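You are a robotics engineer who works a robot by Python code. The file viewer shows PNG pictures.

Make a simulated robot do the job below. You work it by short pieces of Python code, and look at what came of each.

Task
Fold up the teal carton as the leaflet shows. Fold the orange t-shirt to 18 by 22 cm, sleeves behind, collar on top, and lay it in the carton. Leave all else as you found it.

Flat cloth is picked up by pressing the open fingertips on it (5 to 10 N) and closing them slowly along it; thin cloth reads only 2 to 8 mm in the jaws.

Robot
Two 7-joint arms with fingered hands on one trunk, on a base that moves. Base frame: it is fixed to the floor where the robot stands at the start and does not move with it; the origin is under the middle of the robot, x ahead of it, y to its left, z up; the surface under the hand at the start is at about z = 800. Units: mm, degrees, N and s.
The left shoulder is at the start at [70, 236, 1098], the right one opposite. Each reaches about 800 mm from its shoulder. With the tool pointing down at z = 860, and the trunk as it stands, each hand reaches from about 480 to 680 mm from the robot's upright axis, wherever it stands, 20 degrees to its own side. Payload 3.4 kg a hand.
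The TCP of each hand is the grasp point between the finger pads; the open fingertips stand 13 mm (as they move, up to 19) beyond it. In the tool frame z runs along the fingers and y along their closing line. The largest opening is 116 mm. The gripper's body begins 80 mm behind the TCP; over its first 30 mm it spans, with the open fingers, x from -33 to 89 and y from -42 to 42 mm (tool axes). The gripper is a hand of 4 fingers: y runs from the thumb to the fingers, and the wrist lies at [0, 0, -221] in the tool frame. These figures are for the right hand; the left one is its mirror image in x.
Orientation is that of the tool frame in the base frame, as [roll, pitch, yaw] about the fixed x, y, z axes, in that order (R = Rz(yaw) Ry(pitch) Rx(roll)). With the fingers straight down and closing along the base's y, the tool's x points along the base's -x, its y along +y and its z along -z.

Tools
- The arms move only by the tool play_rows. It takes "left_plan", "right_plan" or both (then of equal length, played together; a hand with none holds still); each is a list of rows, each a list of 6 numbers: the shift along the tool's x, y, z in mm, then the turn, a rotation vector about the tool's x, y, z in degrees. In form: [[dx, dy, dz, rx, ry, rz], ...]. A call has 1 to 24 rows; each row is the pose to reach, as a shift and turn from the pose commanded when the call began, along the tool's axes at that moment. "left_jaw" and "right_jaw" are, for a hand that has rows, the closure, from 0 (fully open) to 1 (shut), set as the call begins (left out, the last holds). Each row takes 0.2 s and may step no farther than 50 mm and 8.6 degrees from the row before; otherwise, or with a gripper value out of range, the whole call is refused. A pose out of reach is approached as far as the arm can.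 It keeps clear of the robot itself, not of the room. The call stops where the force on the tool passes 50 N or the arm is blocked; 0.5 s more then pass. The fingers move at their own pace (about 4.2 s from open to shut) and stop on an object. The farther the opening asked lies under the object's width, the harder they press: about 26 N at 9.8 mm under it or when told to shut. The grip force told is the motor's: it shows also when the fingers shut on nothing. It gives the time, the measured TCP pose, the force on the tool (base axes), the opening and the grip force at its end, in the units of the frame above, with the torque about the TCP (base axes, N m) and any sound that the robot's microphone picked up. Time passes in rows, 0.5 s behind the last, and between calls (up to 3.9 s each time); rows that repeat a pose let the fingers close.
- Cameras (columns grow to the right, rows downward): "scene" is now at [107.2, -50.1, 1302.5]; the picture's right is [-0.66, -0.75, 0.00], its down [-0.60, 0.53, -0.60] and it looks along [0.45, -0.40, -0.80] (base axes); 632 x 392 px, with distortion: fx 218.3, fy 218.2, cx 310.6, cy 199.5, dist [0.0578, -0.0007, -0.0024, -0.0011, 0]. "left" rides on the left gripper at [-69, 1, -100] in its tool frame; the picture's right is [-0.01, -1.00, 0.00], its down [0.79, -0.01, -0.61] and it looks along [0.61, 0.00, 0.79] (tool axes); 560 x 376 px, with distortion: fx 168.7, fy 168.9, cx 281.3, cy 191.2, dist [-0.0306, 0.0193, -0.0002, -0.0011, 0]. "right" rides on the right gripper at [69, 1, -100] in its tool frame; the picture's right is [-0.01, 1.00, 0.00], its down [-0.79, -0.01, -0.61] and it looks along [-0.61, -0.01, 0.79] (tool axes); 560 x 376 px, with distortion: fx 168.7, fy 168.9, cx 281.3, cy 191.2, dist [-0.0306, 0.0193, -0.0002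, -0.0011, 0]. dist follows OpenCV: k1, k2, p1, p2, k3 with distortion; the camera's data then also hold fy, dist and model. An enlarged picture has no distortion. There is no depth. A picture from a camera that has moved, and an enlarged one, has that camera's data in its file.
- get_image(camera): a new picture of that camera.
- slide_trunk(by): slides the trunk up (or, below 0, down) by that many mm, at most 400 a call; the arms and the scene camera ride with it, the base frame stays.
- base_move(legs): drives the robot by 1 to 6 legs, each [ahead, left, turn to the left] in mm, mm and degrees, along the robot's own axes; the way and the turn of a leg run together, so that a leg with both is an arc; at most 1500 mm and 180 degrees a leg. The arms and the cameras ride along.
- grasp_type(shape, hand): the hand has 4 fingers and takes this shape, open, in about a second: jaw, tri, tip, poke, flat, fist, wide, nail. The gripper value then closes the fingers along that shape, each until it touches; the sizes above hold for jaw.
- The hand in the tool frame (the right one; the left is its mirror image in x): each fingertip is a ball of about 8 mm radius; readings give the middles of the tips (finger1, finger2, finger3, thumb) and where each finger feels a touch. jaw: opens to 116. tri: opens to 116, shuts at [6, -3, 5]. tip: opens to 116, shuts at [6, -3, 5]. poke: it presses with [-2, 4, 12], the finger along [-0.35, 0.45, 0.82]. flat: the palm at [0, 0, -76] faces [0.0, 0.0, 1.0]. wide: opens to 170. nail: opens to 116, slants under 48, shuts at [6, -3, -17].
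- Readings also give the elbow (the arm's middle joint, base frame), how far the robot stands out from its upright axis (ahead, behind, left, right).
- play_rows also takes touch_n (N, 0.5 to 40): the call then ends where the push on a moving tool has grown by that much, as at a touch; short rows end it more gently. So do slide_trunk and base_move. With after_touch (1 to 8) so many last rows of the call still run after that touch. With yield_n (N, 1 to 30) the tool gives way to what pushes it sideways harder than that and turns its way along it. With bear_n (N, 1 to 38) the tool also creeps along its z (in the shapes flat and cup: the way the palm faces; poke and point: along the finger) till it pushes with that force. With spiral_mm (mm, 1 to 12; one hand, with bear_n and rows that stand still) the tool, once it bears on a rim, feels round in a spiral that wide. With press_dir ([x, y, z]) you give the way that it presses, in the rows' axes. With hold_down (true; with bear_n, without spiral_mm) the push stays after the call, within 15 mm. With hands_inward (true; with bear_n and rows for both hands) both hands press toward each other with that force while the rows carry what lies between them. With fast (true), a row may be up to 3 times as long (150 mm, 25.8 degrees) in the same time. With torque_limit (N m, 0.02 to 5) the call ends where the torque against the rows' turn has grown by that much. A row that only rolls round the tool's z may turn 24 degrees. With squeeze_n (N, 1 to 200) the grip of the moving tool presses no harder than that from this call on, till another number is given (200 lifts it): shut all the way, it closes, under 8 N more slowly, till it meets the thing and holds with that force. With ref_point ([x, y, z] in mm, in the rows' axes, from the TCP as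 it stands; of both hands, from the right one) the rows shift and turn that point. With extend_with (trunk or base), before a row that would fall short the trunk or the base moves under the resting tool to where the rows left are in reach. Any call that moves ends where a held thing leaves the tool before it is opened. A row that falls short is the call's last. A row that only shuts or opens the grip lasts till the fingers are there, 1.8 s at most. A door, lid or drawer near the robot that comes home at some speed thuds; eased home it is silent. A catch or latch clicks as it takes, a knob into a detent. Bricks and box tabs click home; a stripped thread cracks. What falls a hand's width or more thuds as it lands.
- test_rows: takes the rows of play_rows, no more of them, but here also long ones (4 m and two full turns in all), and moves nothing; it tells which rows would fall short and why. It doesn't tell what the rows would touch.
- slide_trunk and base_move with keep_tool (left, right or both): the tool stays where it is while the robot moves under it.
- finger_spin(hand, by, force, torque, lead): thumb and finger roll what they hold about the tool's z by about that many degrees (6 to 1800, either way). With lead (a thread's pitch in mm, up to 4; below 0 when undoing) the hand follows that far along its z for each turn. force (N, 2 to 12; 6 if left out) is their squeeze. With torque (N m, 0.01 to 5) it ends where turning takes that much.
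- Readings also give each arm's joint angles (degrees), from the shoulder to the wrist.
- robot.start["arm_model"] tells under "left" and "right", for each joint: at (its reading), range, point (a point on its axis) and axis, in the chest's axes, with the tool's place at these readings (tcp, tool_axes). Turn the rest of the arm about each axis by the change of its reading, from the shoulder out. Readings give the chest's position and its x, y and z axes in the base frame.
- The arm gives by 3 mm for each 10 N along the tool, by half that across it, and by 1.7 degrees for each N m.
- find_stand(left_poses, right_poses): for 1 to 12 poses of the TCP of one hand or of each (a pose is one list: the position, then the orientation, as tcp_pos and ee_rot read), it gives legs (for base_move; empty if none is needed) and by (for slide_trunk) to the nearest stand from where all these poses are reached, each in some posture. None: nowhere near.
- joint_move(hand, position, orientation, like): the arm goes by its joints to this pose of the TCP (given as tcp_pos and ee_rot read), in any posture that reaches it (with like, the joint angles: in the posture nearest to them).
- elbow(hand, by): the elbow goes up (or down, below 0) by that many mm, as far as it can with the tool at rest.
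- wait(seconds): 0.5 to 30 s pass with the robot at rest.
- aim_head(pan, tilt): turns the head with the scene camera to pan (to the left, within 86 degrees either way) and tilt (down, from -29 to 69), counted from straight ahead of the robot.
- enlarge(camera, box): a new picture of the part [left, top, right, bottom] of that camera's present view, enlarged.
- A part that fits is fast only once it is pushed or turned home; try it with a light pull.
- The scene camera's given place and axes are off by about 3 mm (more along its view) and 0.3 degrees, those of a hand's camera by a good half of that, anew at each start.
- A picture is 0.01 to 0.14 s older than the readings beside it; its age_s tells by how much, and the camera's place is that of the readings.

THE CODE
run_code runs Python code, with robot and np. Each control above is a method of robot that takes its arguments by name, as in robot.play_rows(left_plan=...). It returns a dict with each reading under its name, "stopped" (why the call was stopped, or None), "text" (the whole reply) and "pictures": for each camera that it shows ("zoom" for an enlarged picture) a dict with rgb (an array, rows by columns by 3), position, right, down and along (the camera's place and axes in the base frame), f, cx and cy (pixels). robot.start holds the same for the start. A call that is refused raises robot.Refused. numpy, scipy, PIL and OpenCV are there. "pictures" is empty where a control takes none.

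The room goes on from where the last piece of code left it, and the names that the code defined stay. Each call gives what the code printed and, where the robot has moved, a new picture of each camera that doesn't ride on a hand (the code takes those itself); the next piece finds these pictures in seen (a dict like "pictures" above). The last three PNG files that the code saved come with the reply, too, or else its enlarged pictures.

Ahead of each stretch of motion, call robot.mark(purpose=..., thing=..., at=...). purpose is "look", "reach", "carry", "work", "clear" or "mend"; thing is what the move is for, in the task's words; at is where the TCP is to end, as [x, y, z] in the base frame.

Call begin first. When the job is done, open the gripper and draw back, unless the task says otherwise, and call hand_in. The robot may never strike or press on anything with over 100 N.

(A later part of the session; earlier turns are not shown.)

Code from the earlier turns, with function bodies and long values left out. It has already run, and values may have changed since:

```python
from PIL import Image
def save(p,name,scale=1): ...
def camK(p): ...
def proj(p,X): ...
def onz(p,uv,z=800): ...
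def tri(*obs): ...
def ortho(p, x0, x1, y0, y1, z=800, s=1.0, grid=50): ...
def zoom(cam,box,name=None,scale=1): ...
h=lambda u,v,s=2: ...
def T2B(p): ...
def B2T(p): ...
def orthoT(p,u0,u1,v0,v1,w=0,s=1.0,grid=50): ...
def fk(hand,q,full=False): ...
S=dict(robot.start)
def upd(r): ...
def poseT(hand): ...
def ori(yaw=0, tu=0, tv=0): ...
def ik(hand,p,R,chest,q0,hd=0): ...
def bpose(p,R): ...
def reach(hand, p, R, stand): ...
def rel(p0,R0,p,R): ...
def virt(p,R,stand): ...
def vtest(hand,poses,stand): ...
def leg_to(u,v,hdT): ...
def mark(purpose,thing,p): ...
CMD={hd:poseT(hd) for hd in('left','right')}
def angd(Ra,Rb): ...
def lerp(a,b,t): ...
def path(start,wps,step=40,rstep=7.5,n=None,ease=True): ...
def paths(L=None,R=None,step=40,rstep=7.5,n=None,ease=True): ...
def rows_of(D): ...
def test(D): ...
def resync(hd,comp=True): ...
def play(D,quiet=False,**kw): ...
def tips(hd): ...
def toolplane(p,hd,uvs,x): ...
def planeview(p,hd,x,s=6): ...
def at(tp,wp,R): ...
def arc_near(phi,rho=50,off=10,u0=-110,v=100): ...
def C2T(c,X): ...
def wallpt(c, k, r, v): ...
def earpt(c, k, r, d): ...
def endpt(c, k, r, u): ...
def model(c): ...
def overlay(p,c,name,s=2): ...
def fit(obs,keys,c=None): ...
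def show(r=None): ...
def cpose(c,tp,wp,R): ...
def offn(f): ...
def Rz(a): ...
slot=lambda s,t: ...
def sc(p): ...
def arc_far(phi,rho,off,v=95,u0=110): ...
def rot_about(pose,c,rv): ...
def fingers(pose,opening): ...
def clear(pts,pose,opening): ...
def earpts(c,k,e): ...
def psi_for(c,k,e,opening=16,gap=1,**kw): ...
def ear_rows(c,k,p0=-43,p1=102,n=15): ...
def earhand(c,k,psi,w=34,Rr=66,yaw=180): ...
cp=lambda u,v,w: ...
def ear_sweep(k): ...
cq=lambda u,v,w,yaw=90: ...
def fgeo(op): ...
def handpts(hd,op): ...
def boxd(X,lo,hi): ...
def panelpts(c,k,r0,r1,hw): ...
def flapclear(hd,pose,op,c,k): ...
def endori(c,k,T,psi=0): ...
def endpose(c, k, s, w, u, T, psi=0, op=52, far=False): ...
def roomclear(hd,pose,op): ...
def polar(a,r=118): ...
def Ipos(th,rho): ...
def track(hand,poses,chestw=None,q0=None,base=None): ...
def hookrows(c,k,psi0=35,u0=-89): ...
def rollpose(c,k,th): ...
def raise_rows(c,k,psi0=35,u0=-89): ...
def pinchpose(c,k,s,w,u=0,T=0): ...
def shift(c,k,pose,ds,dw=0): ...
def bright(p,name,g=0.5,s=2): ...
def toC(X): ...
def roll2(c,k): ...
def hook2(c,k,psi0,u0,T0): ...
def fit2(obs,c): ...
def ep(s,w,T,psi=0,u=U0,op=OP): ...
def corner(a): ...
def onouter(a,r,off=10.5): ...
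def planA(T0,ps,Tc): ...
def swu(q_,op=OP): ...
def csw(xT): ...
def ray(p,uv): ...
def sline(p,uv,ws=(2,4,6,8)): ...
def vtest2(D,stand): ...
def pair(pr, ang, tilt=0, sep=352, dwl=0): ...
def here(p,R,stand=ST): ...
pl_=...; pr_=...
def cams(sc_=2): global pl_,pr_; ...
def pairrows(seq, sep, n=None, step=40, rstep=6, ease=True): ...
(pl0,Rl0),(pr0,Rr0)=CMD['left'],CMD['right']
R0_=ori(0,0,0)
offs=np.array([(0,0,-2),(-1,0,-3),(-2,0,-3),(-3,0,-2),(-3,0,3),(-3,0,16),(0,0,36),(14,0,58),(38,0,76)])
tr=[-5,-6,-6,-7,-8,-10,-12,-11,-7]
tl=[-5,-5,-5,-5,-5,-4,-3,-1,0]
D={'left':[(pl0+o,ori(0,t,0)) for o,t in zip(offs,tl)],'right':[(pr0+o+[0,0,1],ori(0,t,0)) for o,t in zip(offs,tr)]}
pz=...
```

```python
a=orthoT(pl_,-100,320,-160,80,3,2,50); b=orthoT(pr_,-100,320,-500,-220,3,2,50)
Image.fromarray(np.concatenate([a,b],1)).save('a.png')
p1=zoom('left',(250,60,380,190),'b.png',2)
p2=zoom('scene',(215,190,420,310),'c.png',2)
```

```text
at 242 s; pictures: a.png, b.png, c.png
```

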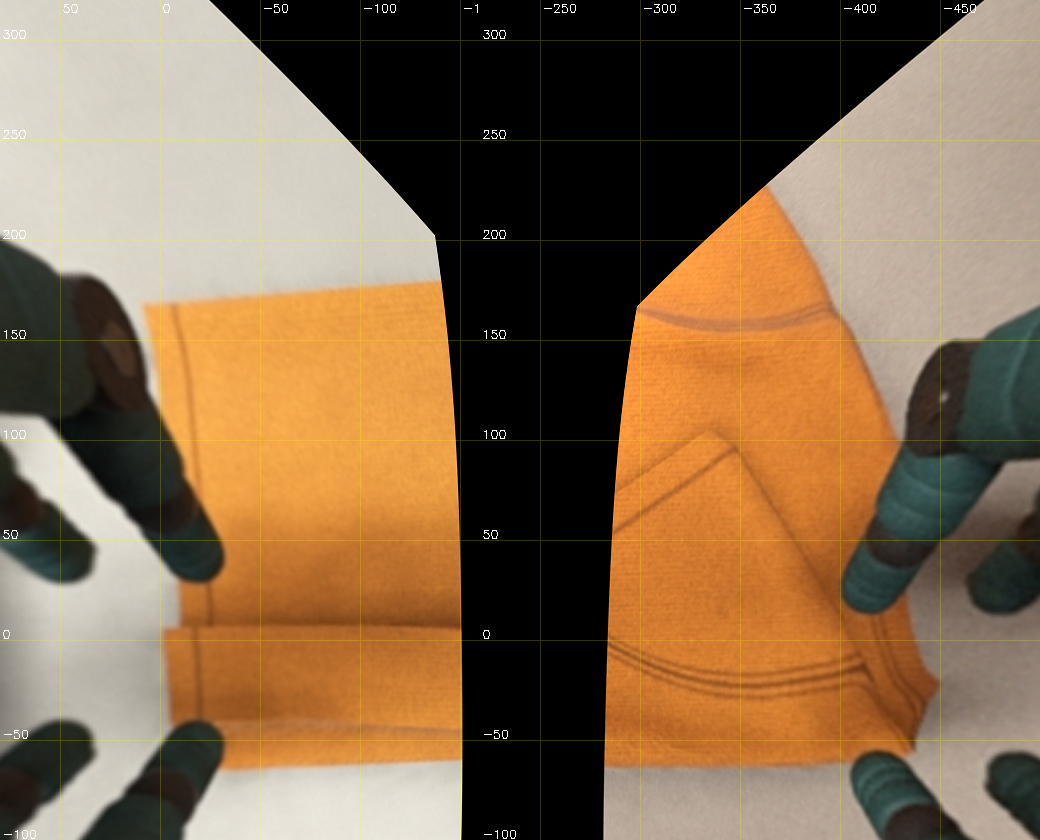

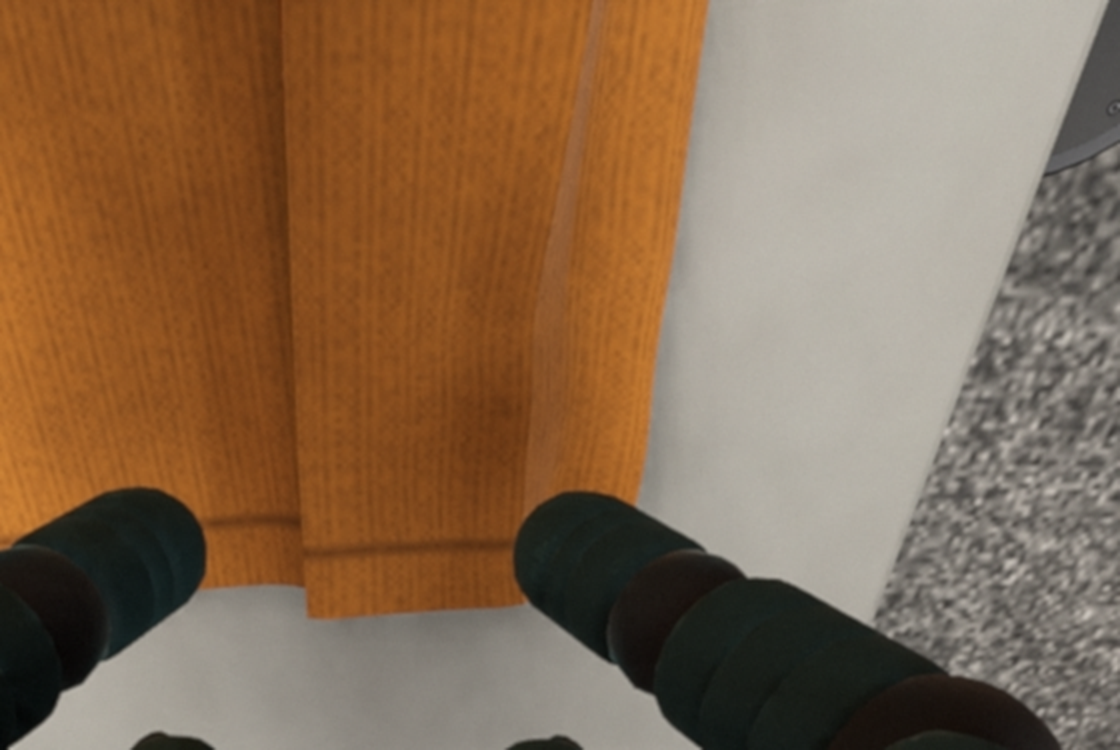

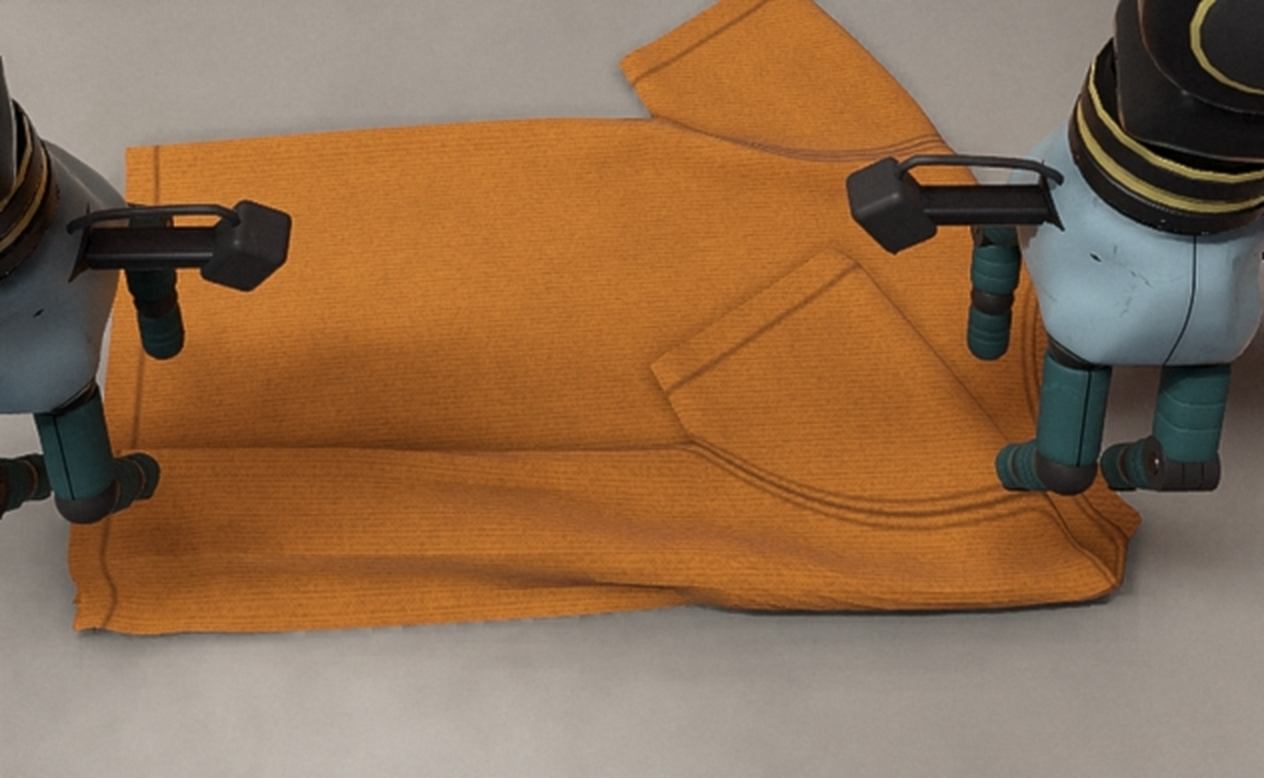

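```python
R3=ori(3)
GL=np.array([147,-27,19.]); GR=np.array([240,-309,19.])
D=paths([(GL+[-35,-3,45],R3),(GL+[0,0,14],R3),(GL,R3)],[(GR+[-70,-22,60],R3),(GR+[-4,-1,18],R3),(GR,R3)],step=32)
if test(D):
    mark('reach','orange t-shirt',GR-[0,0,4])
    r=play(D,quiet=True,left_jaw=1-20/116,right_jaw=1-24/116)
    r=play({k:[CMD[k]]*4 for k in D},bear_n=7)
    cams(); pz=zoom('scene',(190,150,470,330),'z.png',2)
```

```text
11 rows: every row is in reach
stopped: None | clock 245.9
left T [146.8 -26.2  15.2] z [0.0, -0.0, -1.0] y [1.0, 0.05, 0.0] F [-0.7 -0.3  6.8] w 19.2 g 0.1 q [81.7, 32.9, -102.1, 86.7, -96.3, 73.0, -129.6]
right T [ 239.1 -309.9   15. ] z [0.0, -0.0, -1.0] y [1.0, 0.05, 0.0] F [ 0.2 -1.7  7.8] w 23.4 g 0.1 q [85.3, 25.8, -107.9, 69.5, 92.9, -70.1, 48.7]
base T [-327.7 -231.2] 7.9 chest w 369
at 246 s; pictures: scene, l.png, r.png, z.png
```

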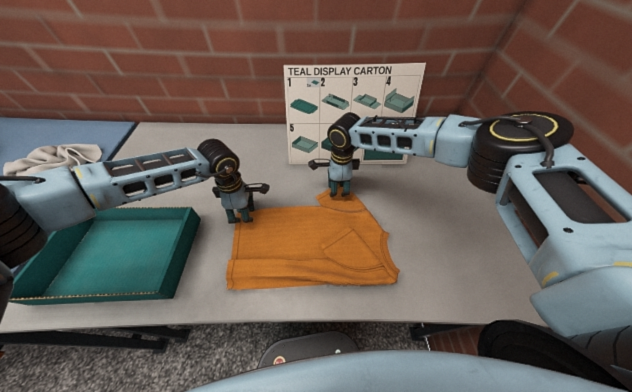

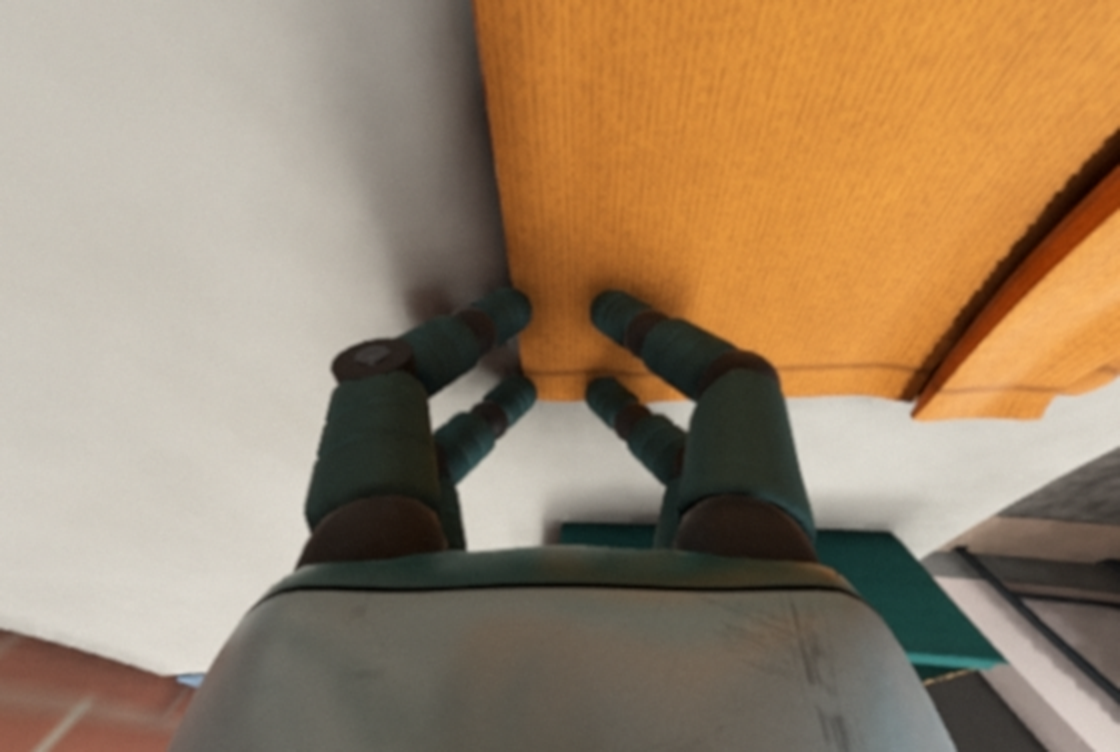

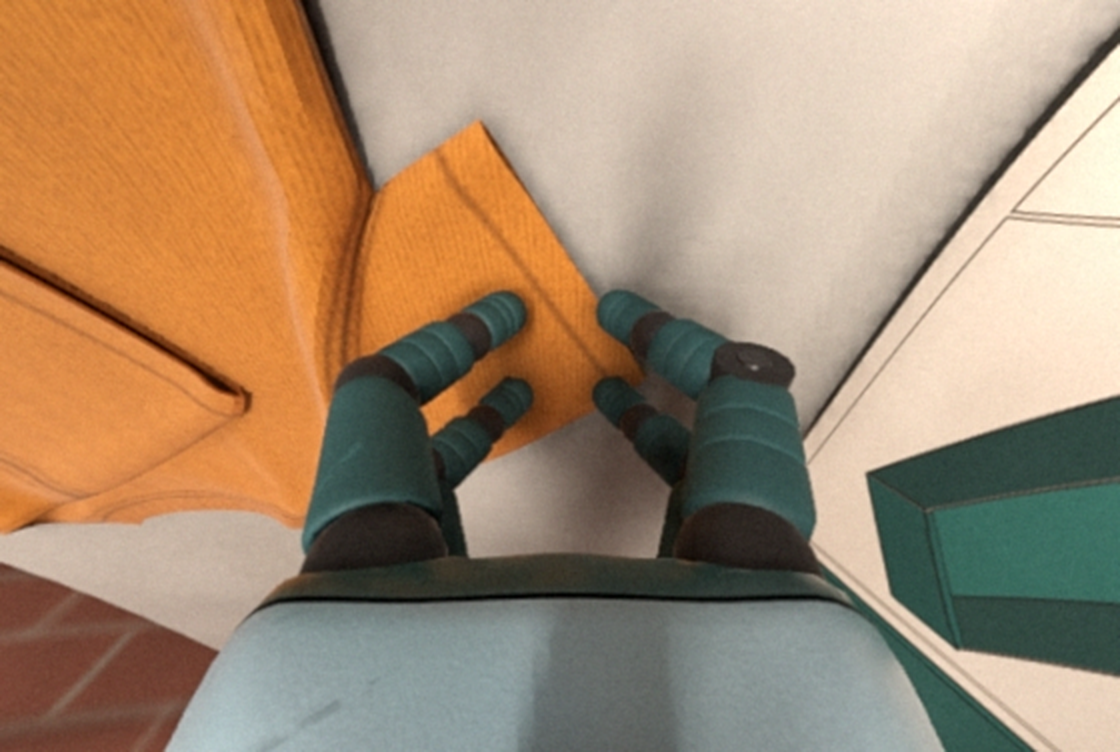

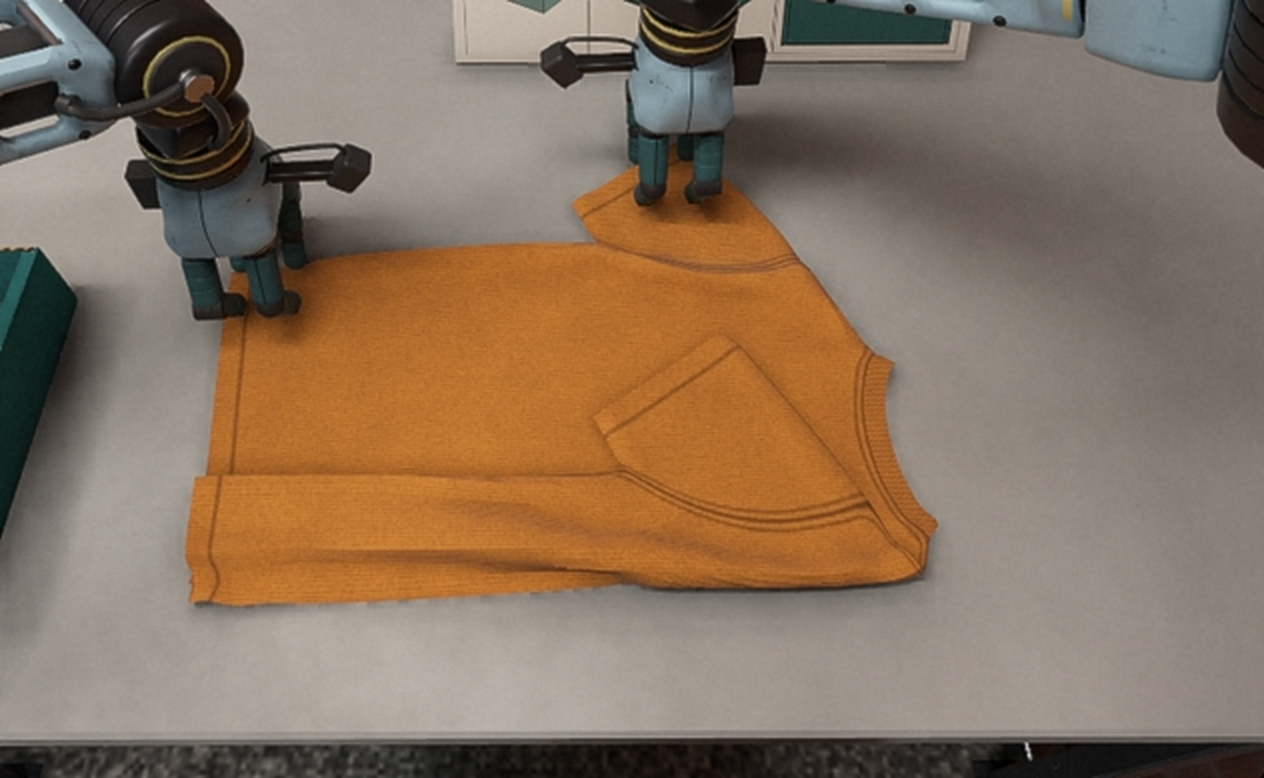

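```python
mark('work','orange t-shirt',GR-[0,0,4])
r=play({k:[CMD[k]]*5 for k in ('left','right')},bear_n=7,left_jaw=1,right_jaw=1)
print(S['left_fingertips'],S['right_fingertips'])
pl_=zoom('left',(180,60,380,260),'l.png',2); pr_=zoom('right',(180,60,380,260),'r.png',2)
pz=zoom('scene',(190,150,470,330)); Image.fromarray(orthoT(sc(pz),-140,340,-500,80,3,2,50)).save('a.png')
```

```text
stopped: None | clock 248.7
left T [147.1 -26.3  16.2] z [0.0, 0.0, -1.0] y [1.0, 0.05, 0.0] F [-0.2  0.   6.8] w 0.0 g 26.1 q [81.8, 32.9, -102.1, 86.8, -96.4, 73.1, -129.4]
right T [ 239.7 -309.5   14.9] z [0.0, -0.01, -1.0] y [1.0, 0.05, 0.0] F [-2.  -1.6  6.5] w 0.8 g 26.4 q [85.3, 25.7, -107.8, 69.3, 92.9, -70.1, 48.6]
base T [-327.7 -231.2] 7.9 chest w 369
[[-19.5, 7.1, 5.1], [19.2, 5.4, 5.4], [18.8, -9.6, 4.8], [-17.7, -8.0, 4.3]] [[18.9, 6.3, 5.1], [-19.3, 7.6, 5.3], [-18.2, -7.5, 4.2], [19.3, -9.2, 3.3]]
at 250 s; pictures: scene, l.png, r.png, a.png
```

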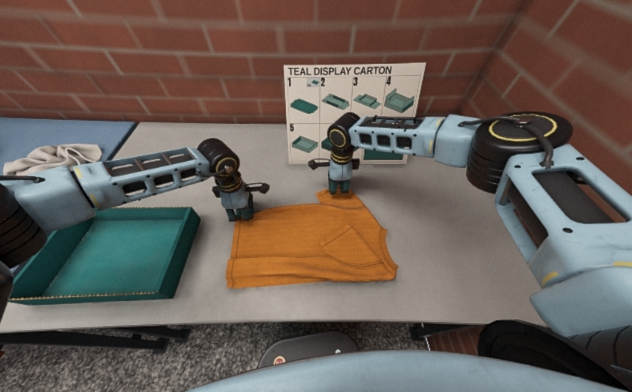

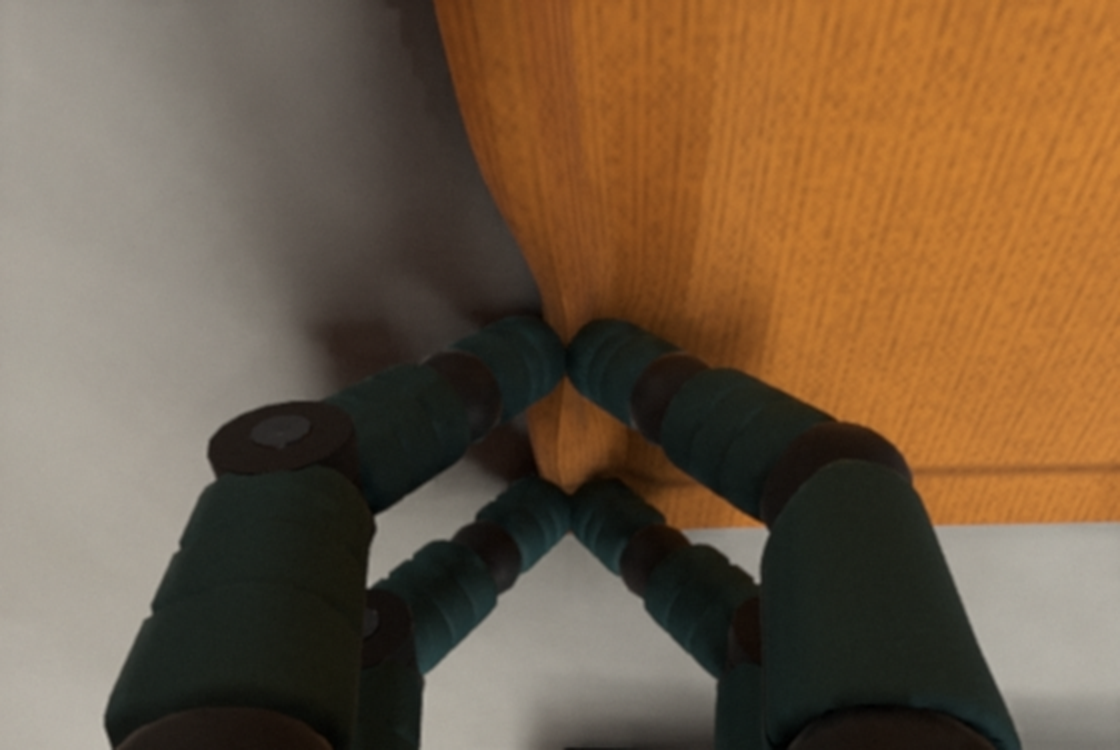

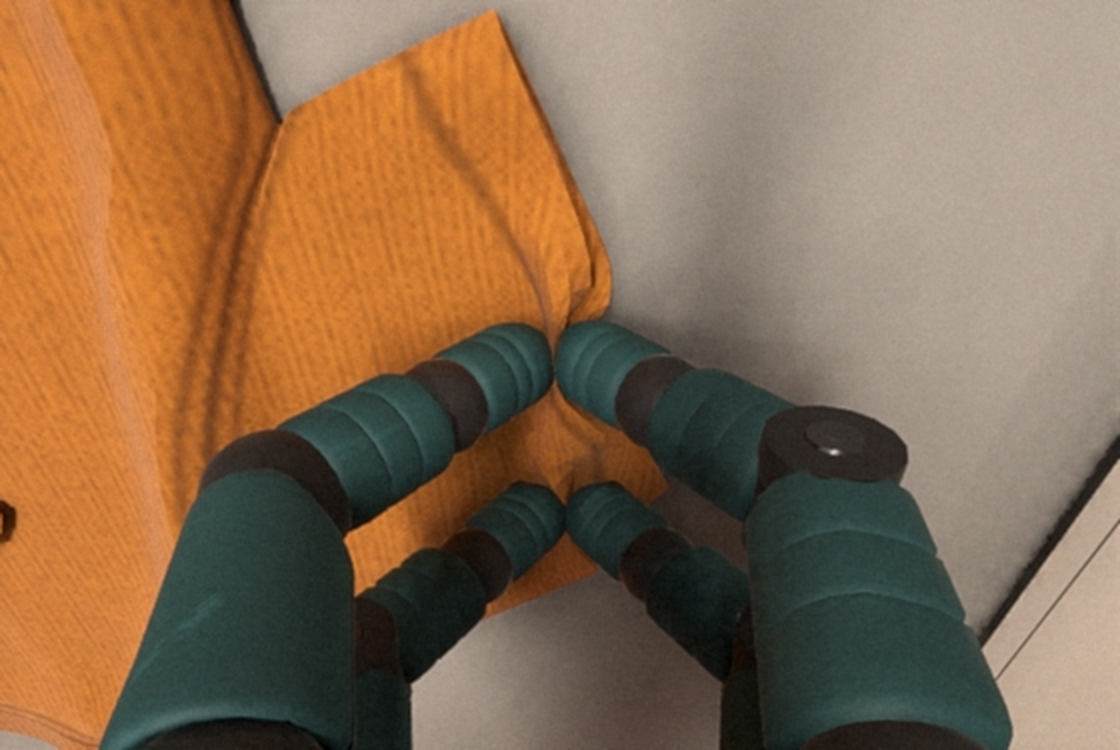

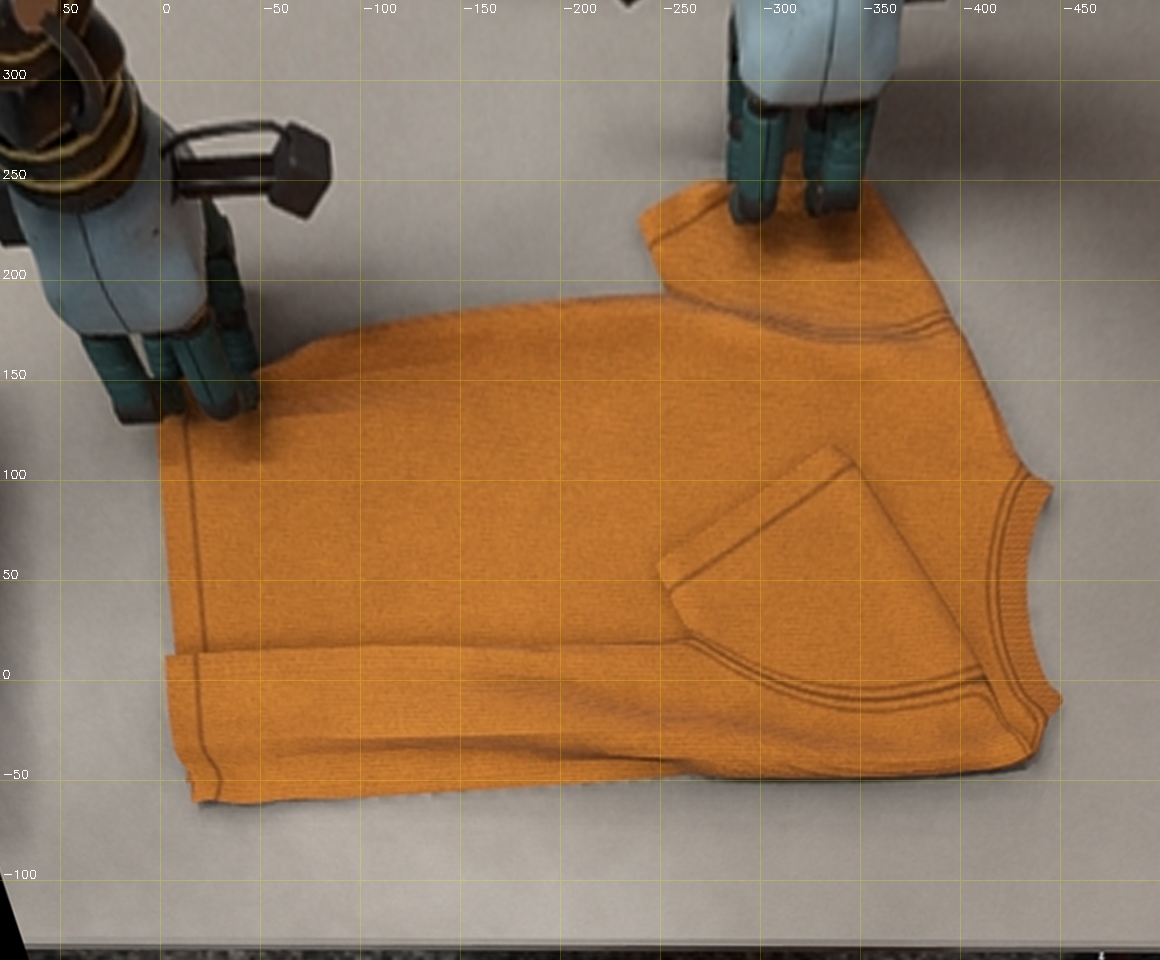

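```python
def W(u,v,w,t=0,yaw=3): return (np.array([u,v,w],float),Rz(yaw)@ori(0,t,0))
D=paths([W(146,-26.5,22),W(140,-27,29),W(128,-27.5,38,6)],[W(238,-309.5,26),W(215,-310.5,50,2),W(175,-312,88,6)],n=7)
if test(D):
    mark('work','orange t-shirt',(23,-319,24))
    r=play(D); cams(); pz=zoom('scene',(190,150,470,330),'z.png',2)
```

```text
7 rows: every row is in reach
stopped: None | clock 252.0
left T [128.2 -27.6  37. ] z [0.11, 0.0, -0.99] y [0.99, 0.05, 0.11] F [0.4 0.1 0.1] w 0.0 g 25.8 q [84.4, 39.8, -102.6, 101.0, -102.9, 71.5, -120.6]
right T [ 174.8 -312.1   86.8] z [0.1, 0.0, -0.99] y [0.99, 0.05, 0.1] F [ 0.2 -0.4 -0.1] w 0.9 g 26.3 q [96.4, 39.6, -108.3, 101.9, 86.1, -72.8, 67.7]
base T [-327.7 -231.2] 7.9 chest w 369
at 255 s; pictures: scene, l.png, r.png, z.png
```

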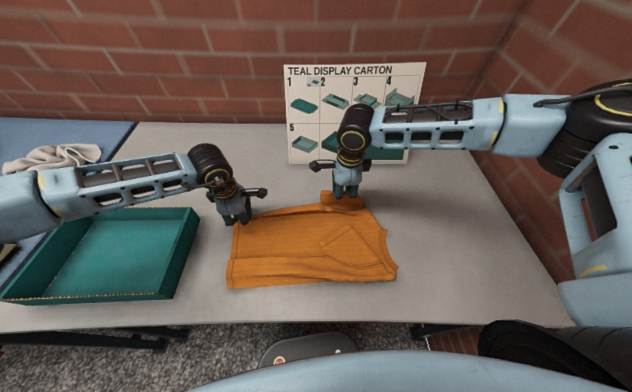

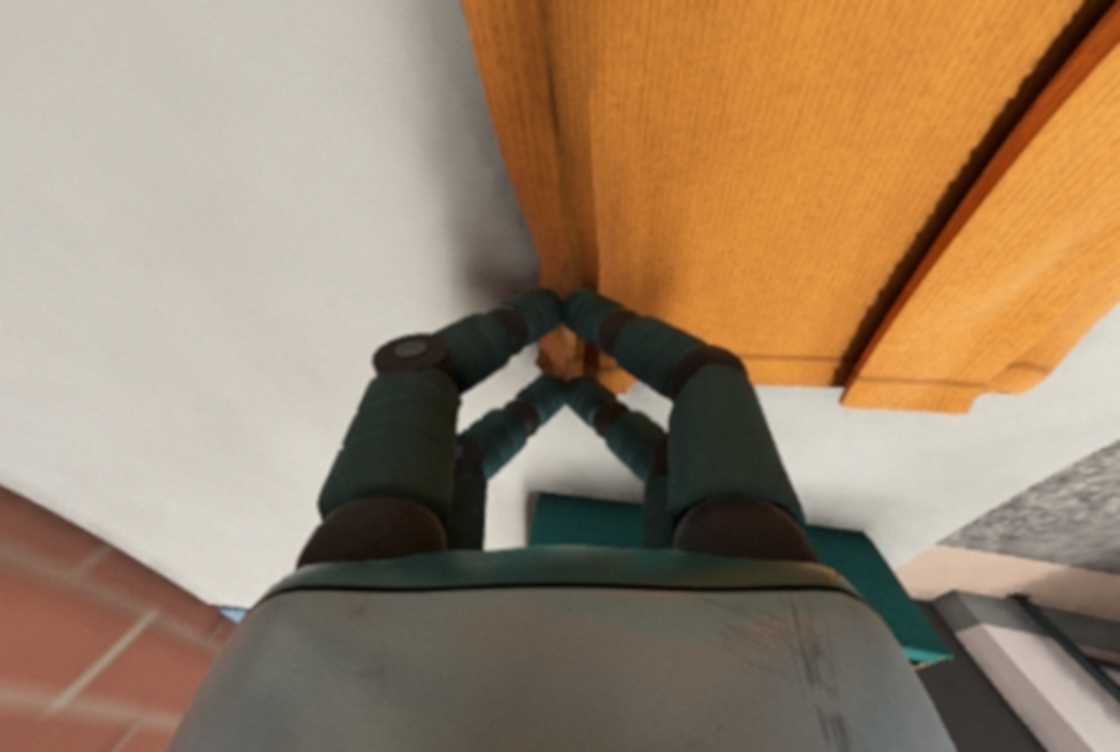

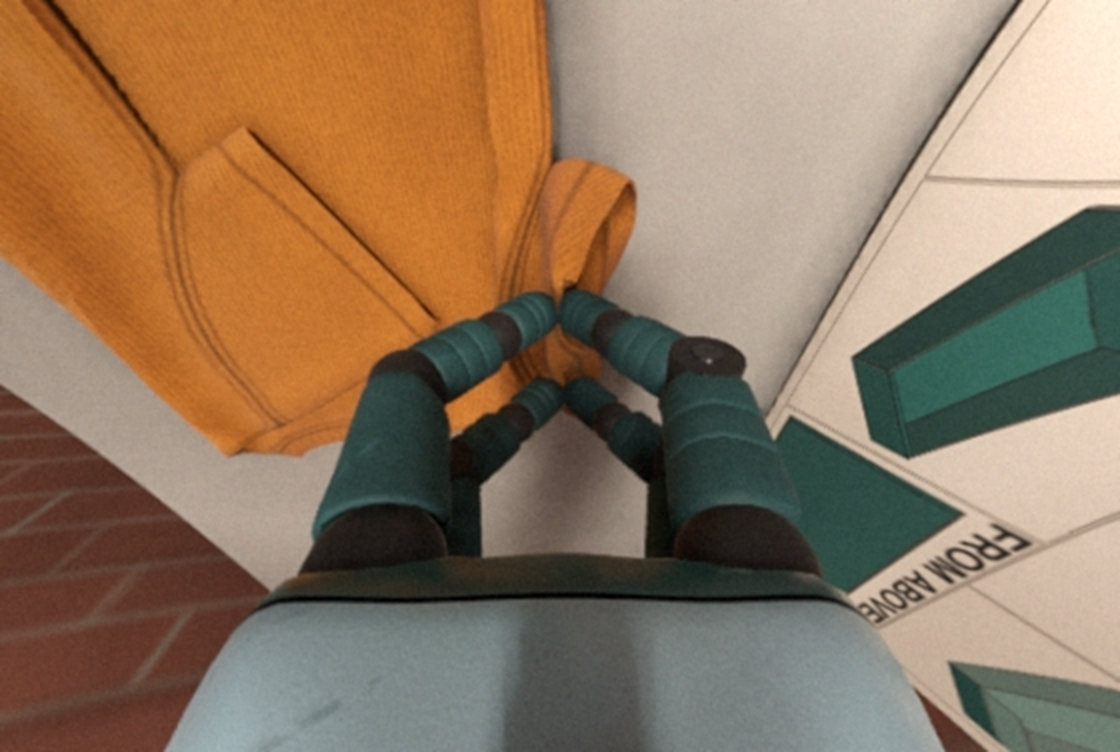

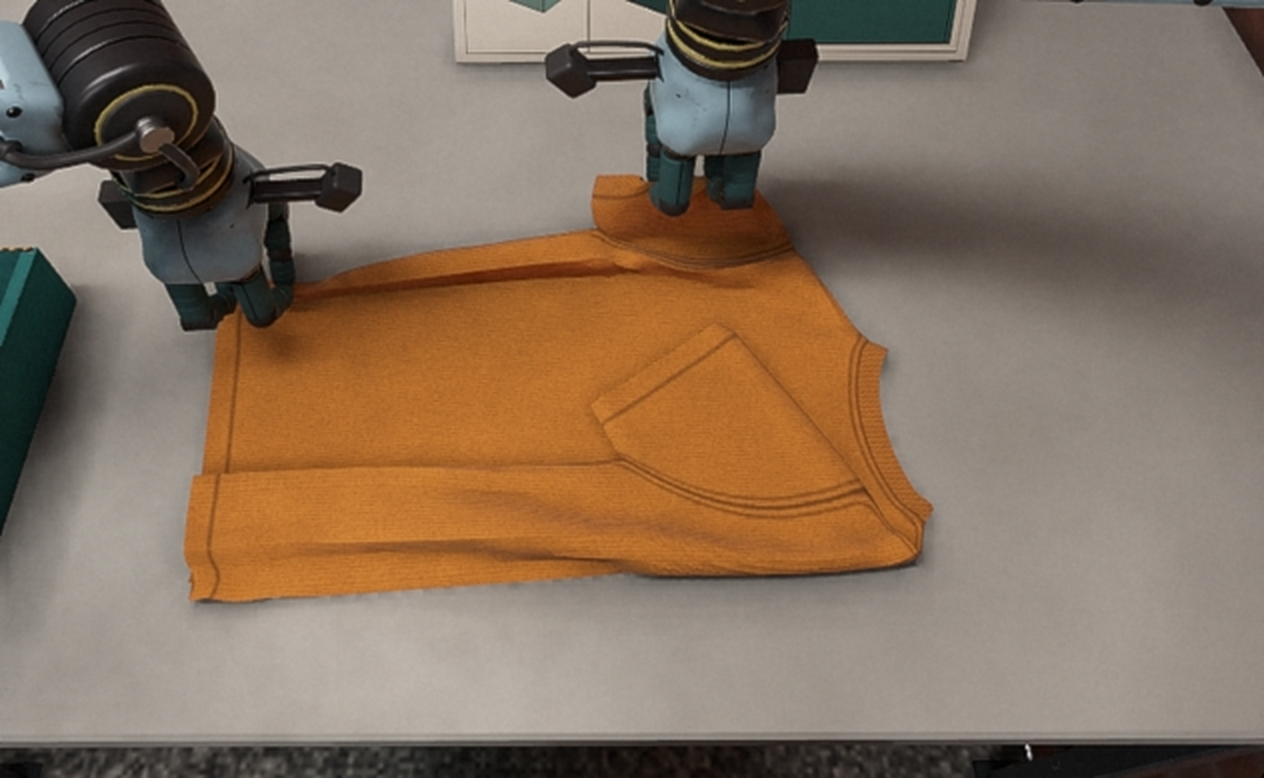

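```python
D=paths([W(113,-28.5,44,12),W(100,-29,40,18),W(90,-29.5,32,22)],[W(130,-314,112,10),W(82,-316,90,12),W(48,-318,54,12)],n=11)
if test(D):
    r=play(D); cams(); pz=zoom('scene',(190,150,470,330)); Image.fromarray(orthoT(sc(pz),-140,340,-500,80,6,2,50)).save('a.png')
```

```text
11 rows: every row is in reach
stopped: None | clock 258.8
left T [ 89.9 -30.   31. ] z [0.37, 0.02, -0.93] y [0.93, 0.05, 0.37] F [ 0.2 -0.5  0. ] w 0.0 g 26.0 q [82.0, 49.0, -107.9, 122.3, -130.6, 67.4, -100.1]
right T [  47.9 -318.5   52.6] z [0.2, 0.01, -0.98] y [0.98, 0.05, 0.2] F [-0.1 -0.8  0.1] w 1.0 g 25.8 q [93.5, 47.0, -115.3, 132.9, 63.5, -72.8, 96.1]
base T [-327.7 -231.2] 7.9 chest w 370
at 259 s; pictures: scene, l.png, r.png, a.png
```

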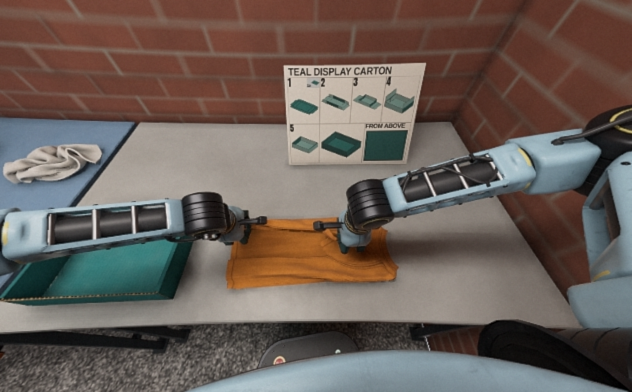

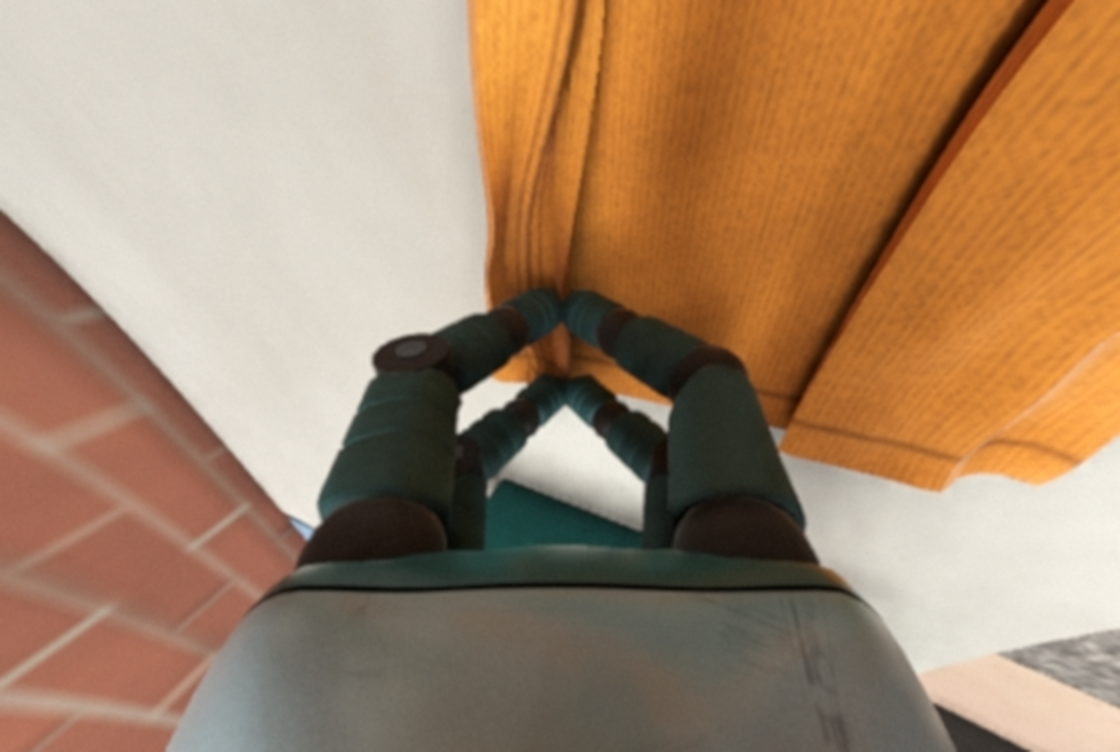

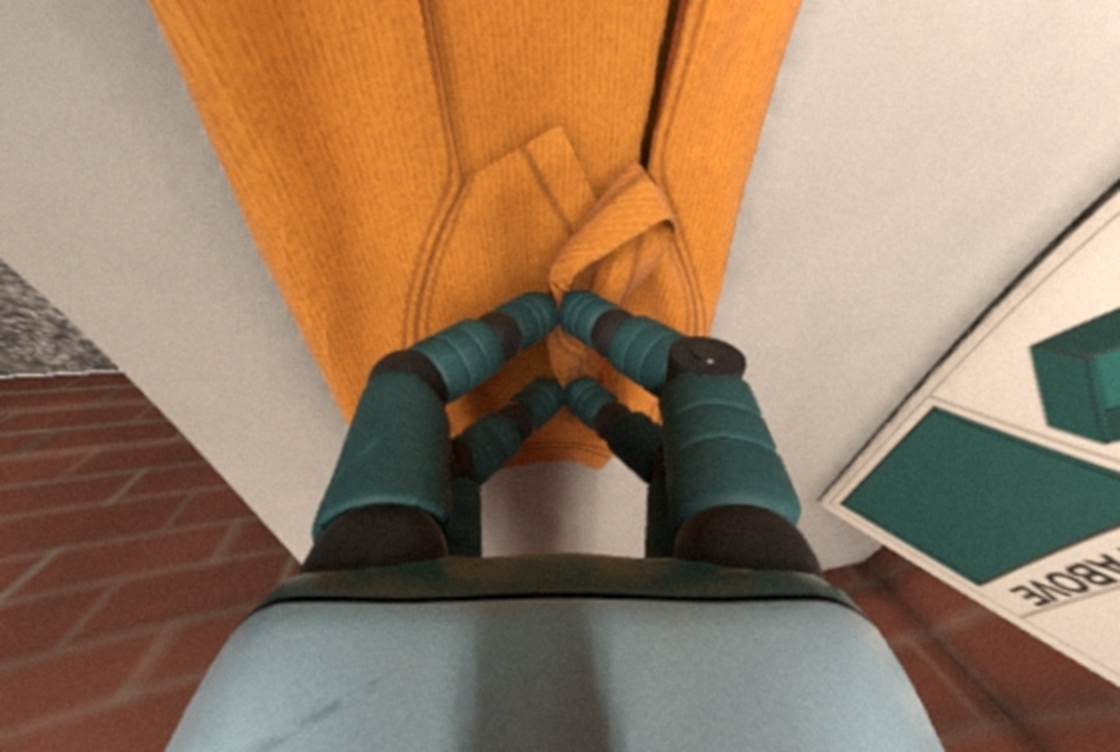

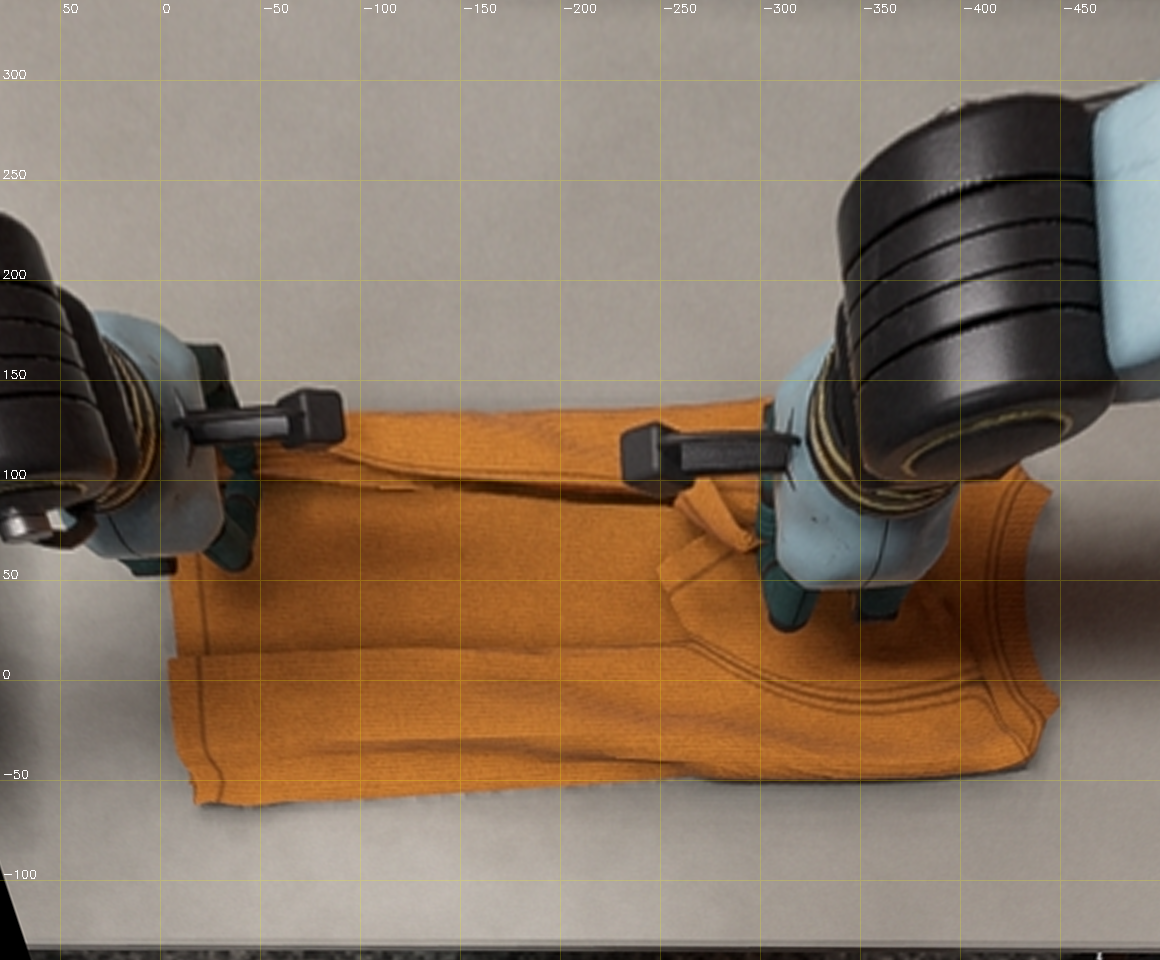

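```python
a=orthoT(pl_,-100,200,-160,60,8,2.4,50); b=orthoT(pr_,-100,200,-480,-200,8,2.4,50)
Image.fromarray(np.concatenate([a,b],1)).save('a.png')
p1=zoom('left',(190,40,400,240),'b.png',2)
```

```text
at 259 s; pictures: a.png, b.png
```

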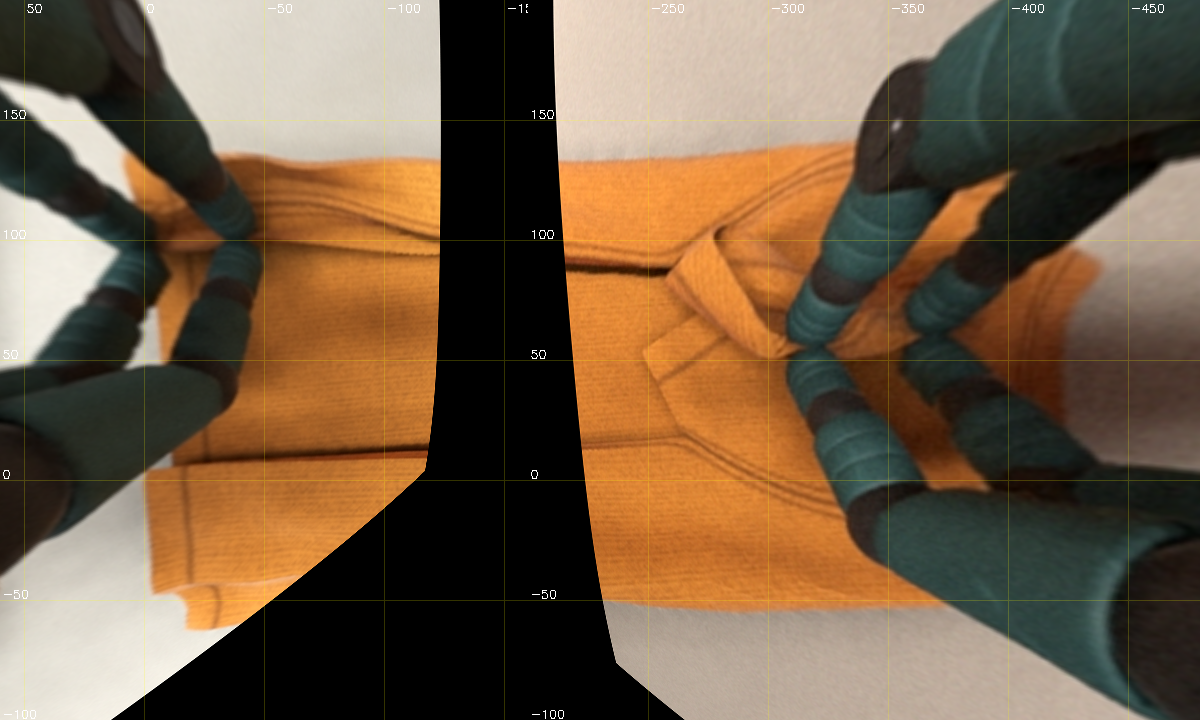

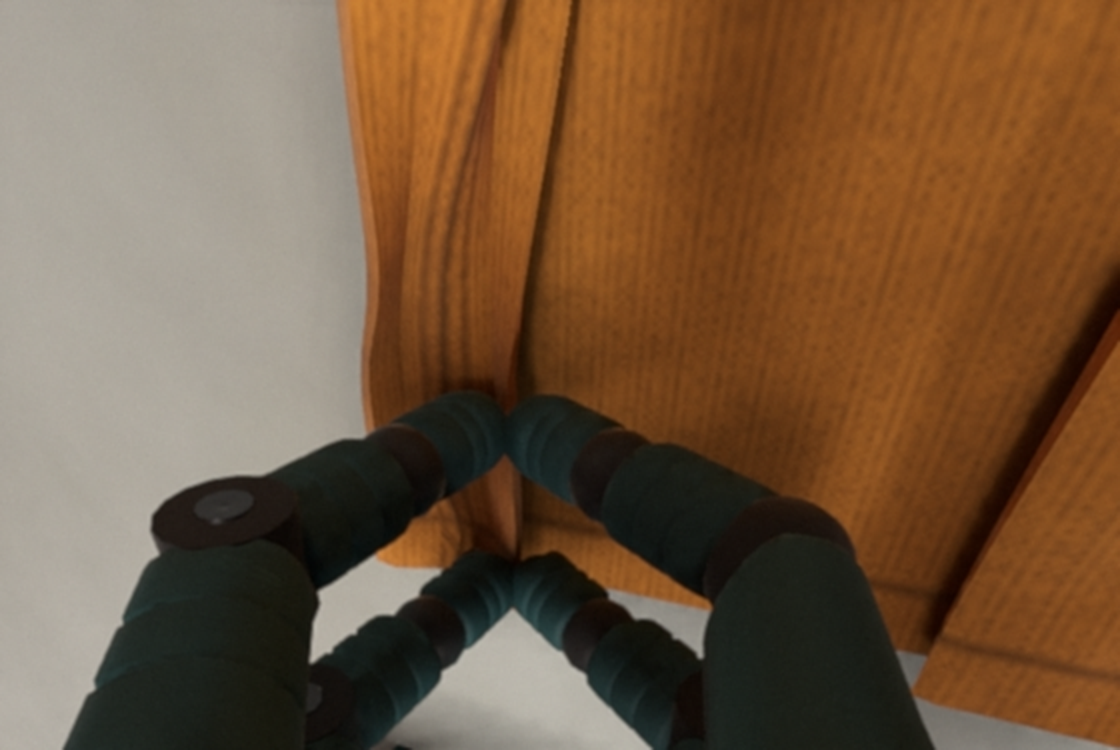

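```python
D=paths([W(72,-31,32,22),W(57,-32,26,22)],[W(30,-319,44,11),W(17,-320,30,10)],n=5)
if test(D):
    r=play(D); cams(); pz=zoom('scene',(190,150,470,330)); Image.fromarray(orthoT(sc(pz),-140,340,-500,80,6,2,50)).save('a.png')
    a=orthoT(pl_,-100,200,-160,60,8,2.4,50); b=orthoT(pr_,-100,200,-480,-200,8,2.4,50)
    Image.fromarray(np.concatenate([a,b],1)).save('b.png')
```

```text
5 rows: every row is in reach
stopped: None | clock 260.4
left T [ 57.7 -31.9  25. ] z [0.37, 0.02, -0.93] y [0.93, 0.05, 0.37] F [0.5 0.1 0. ] w 0.0 g 25.5 q [80.5, 51.5, -109.4, 128.6, -135.0, 69.3, -96.0]
right T [  16.7 -320.1   28.8] z [0.17, 0.01, -0.99] y [0.98, 0.05, 0.17] F [-0.3 -0.1  1.2] w 1.0 g 25.7 q [90.9, 45.9, -118.6, 135.4, 59.3, -71.9, 100.9]
base T [-327.7 -231.2] 7.9 chest w 369
at 261 s; pictures: scene, r.png, a.png, b.png
```

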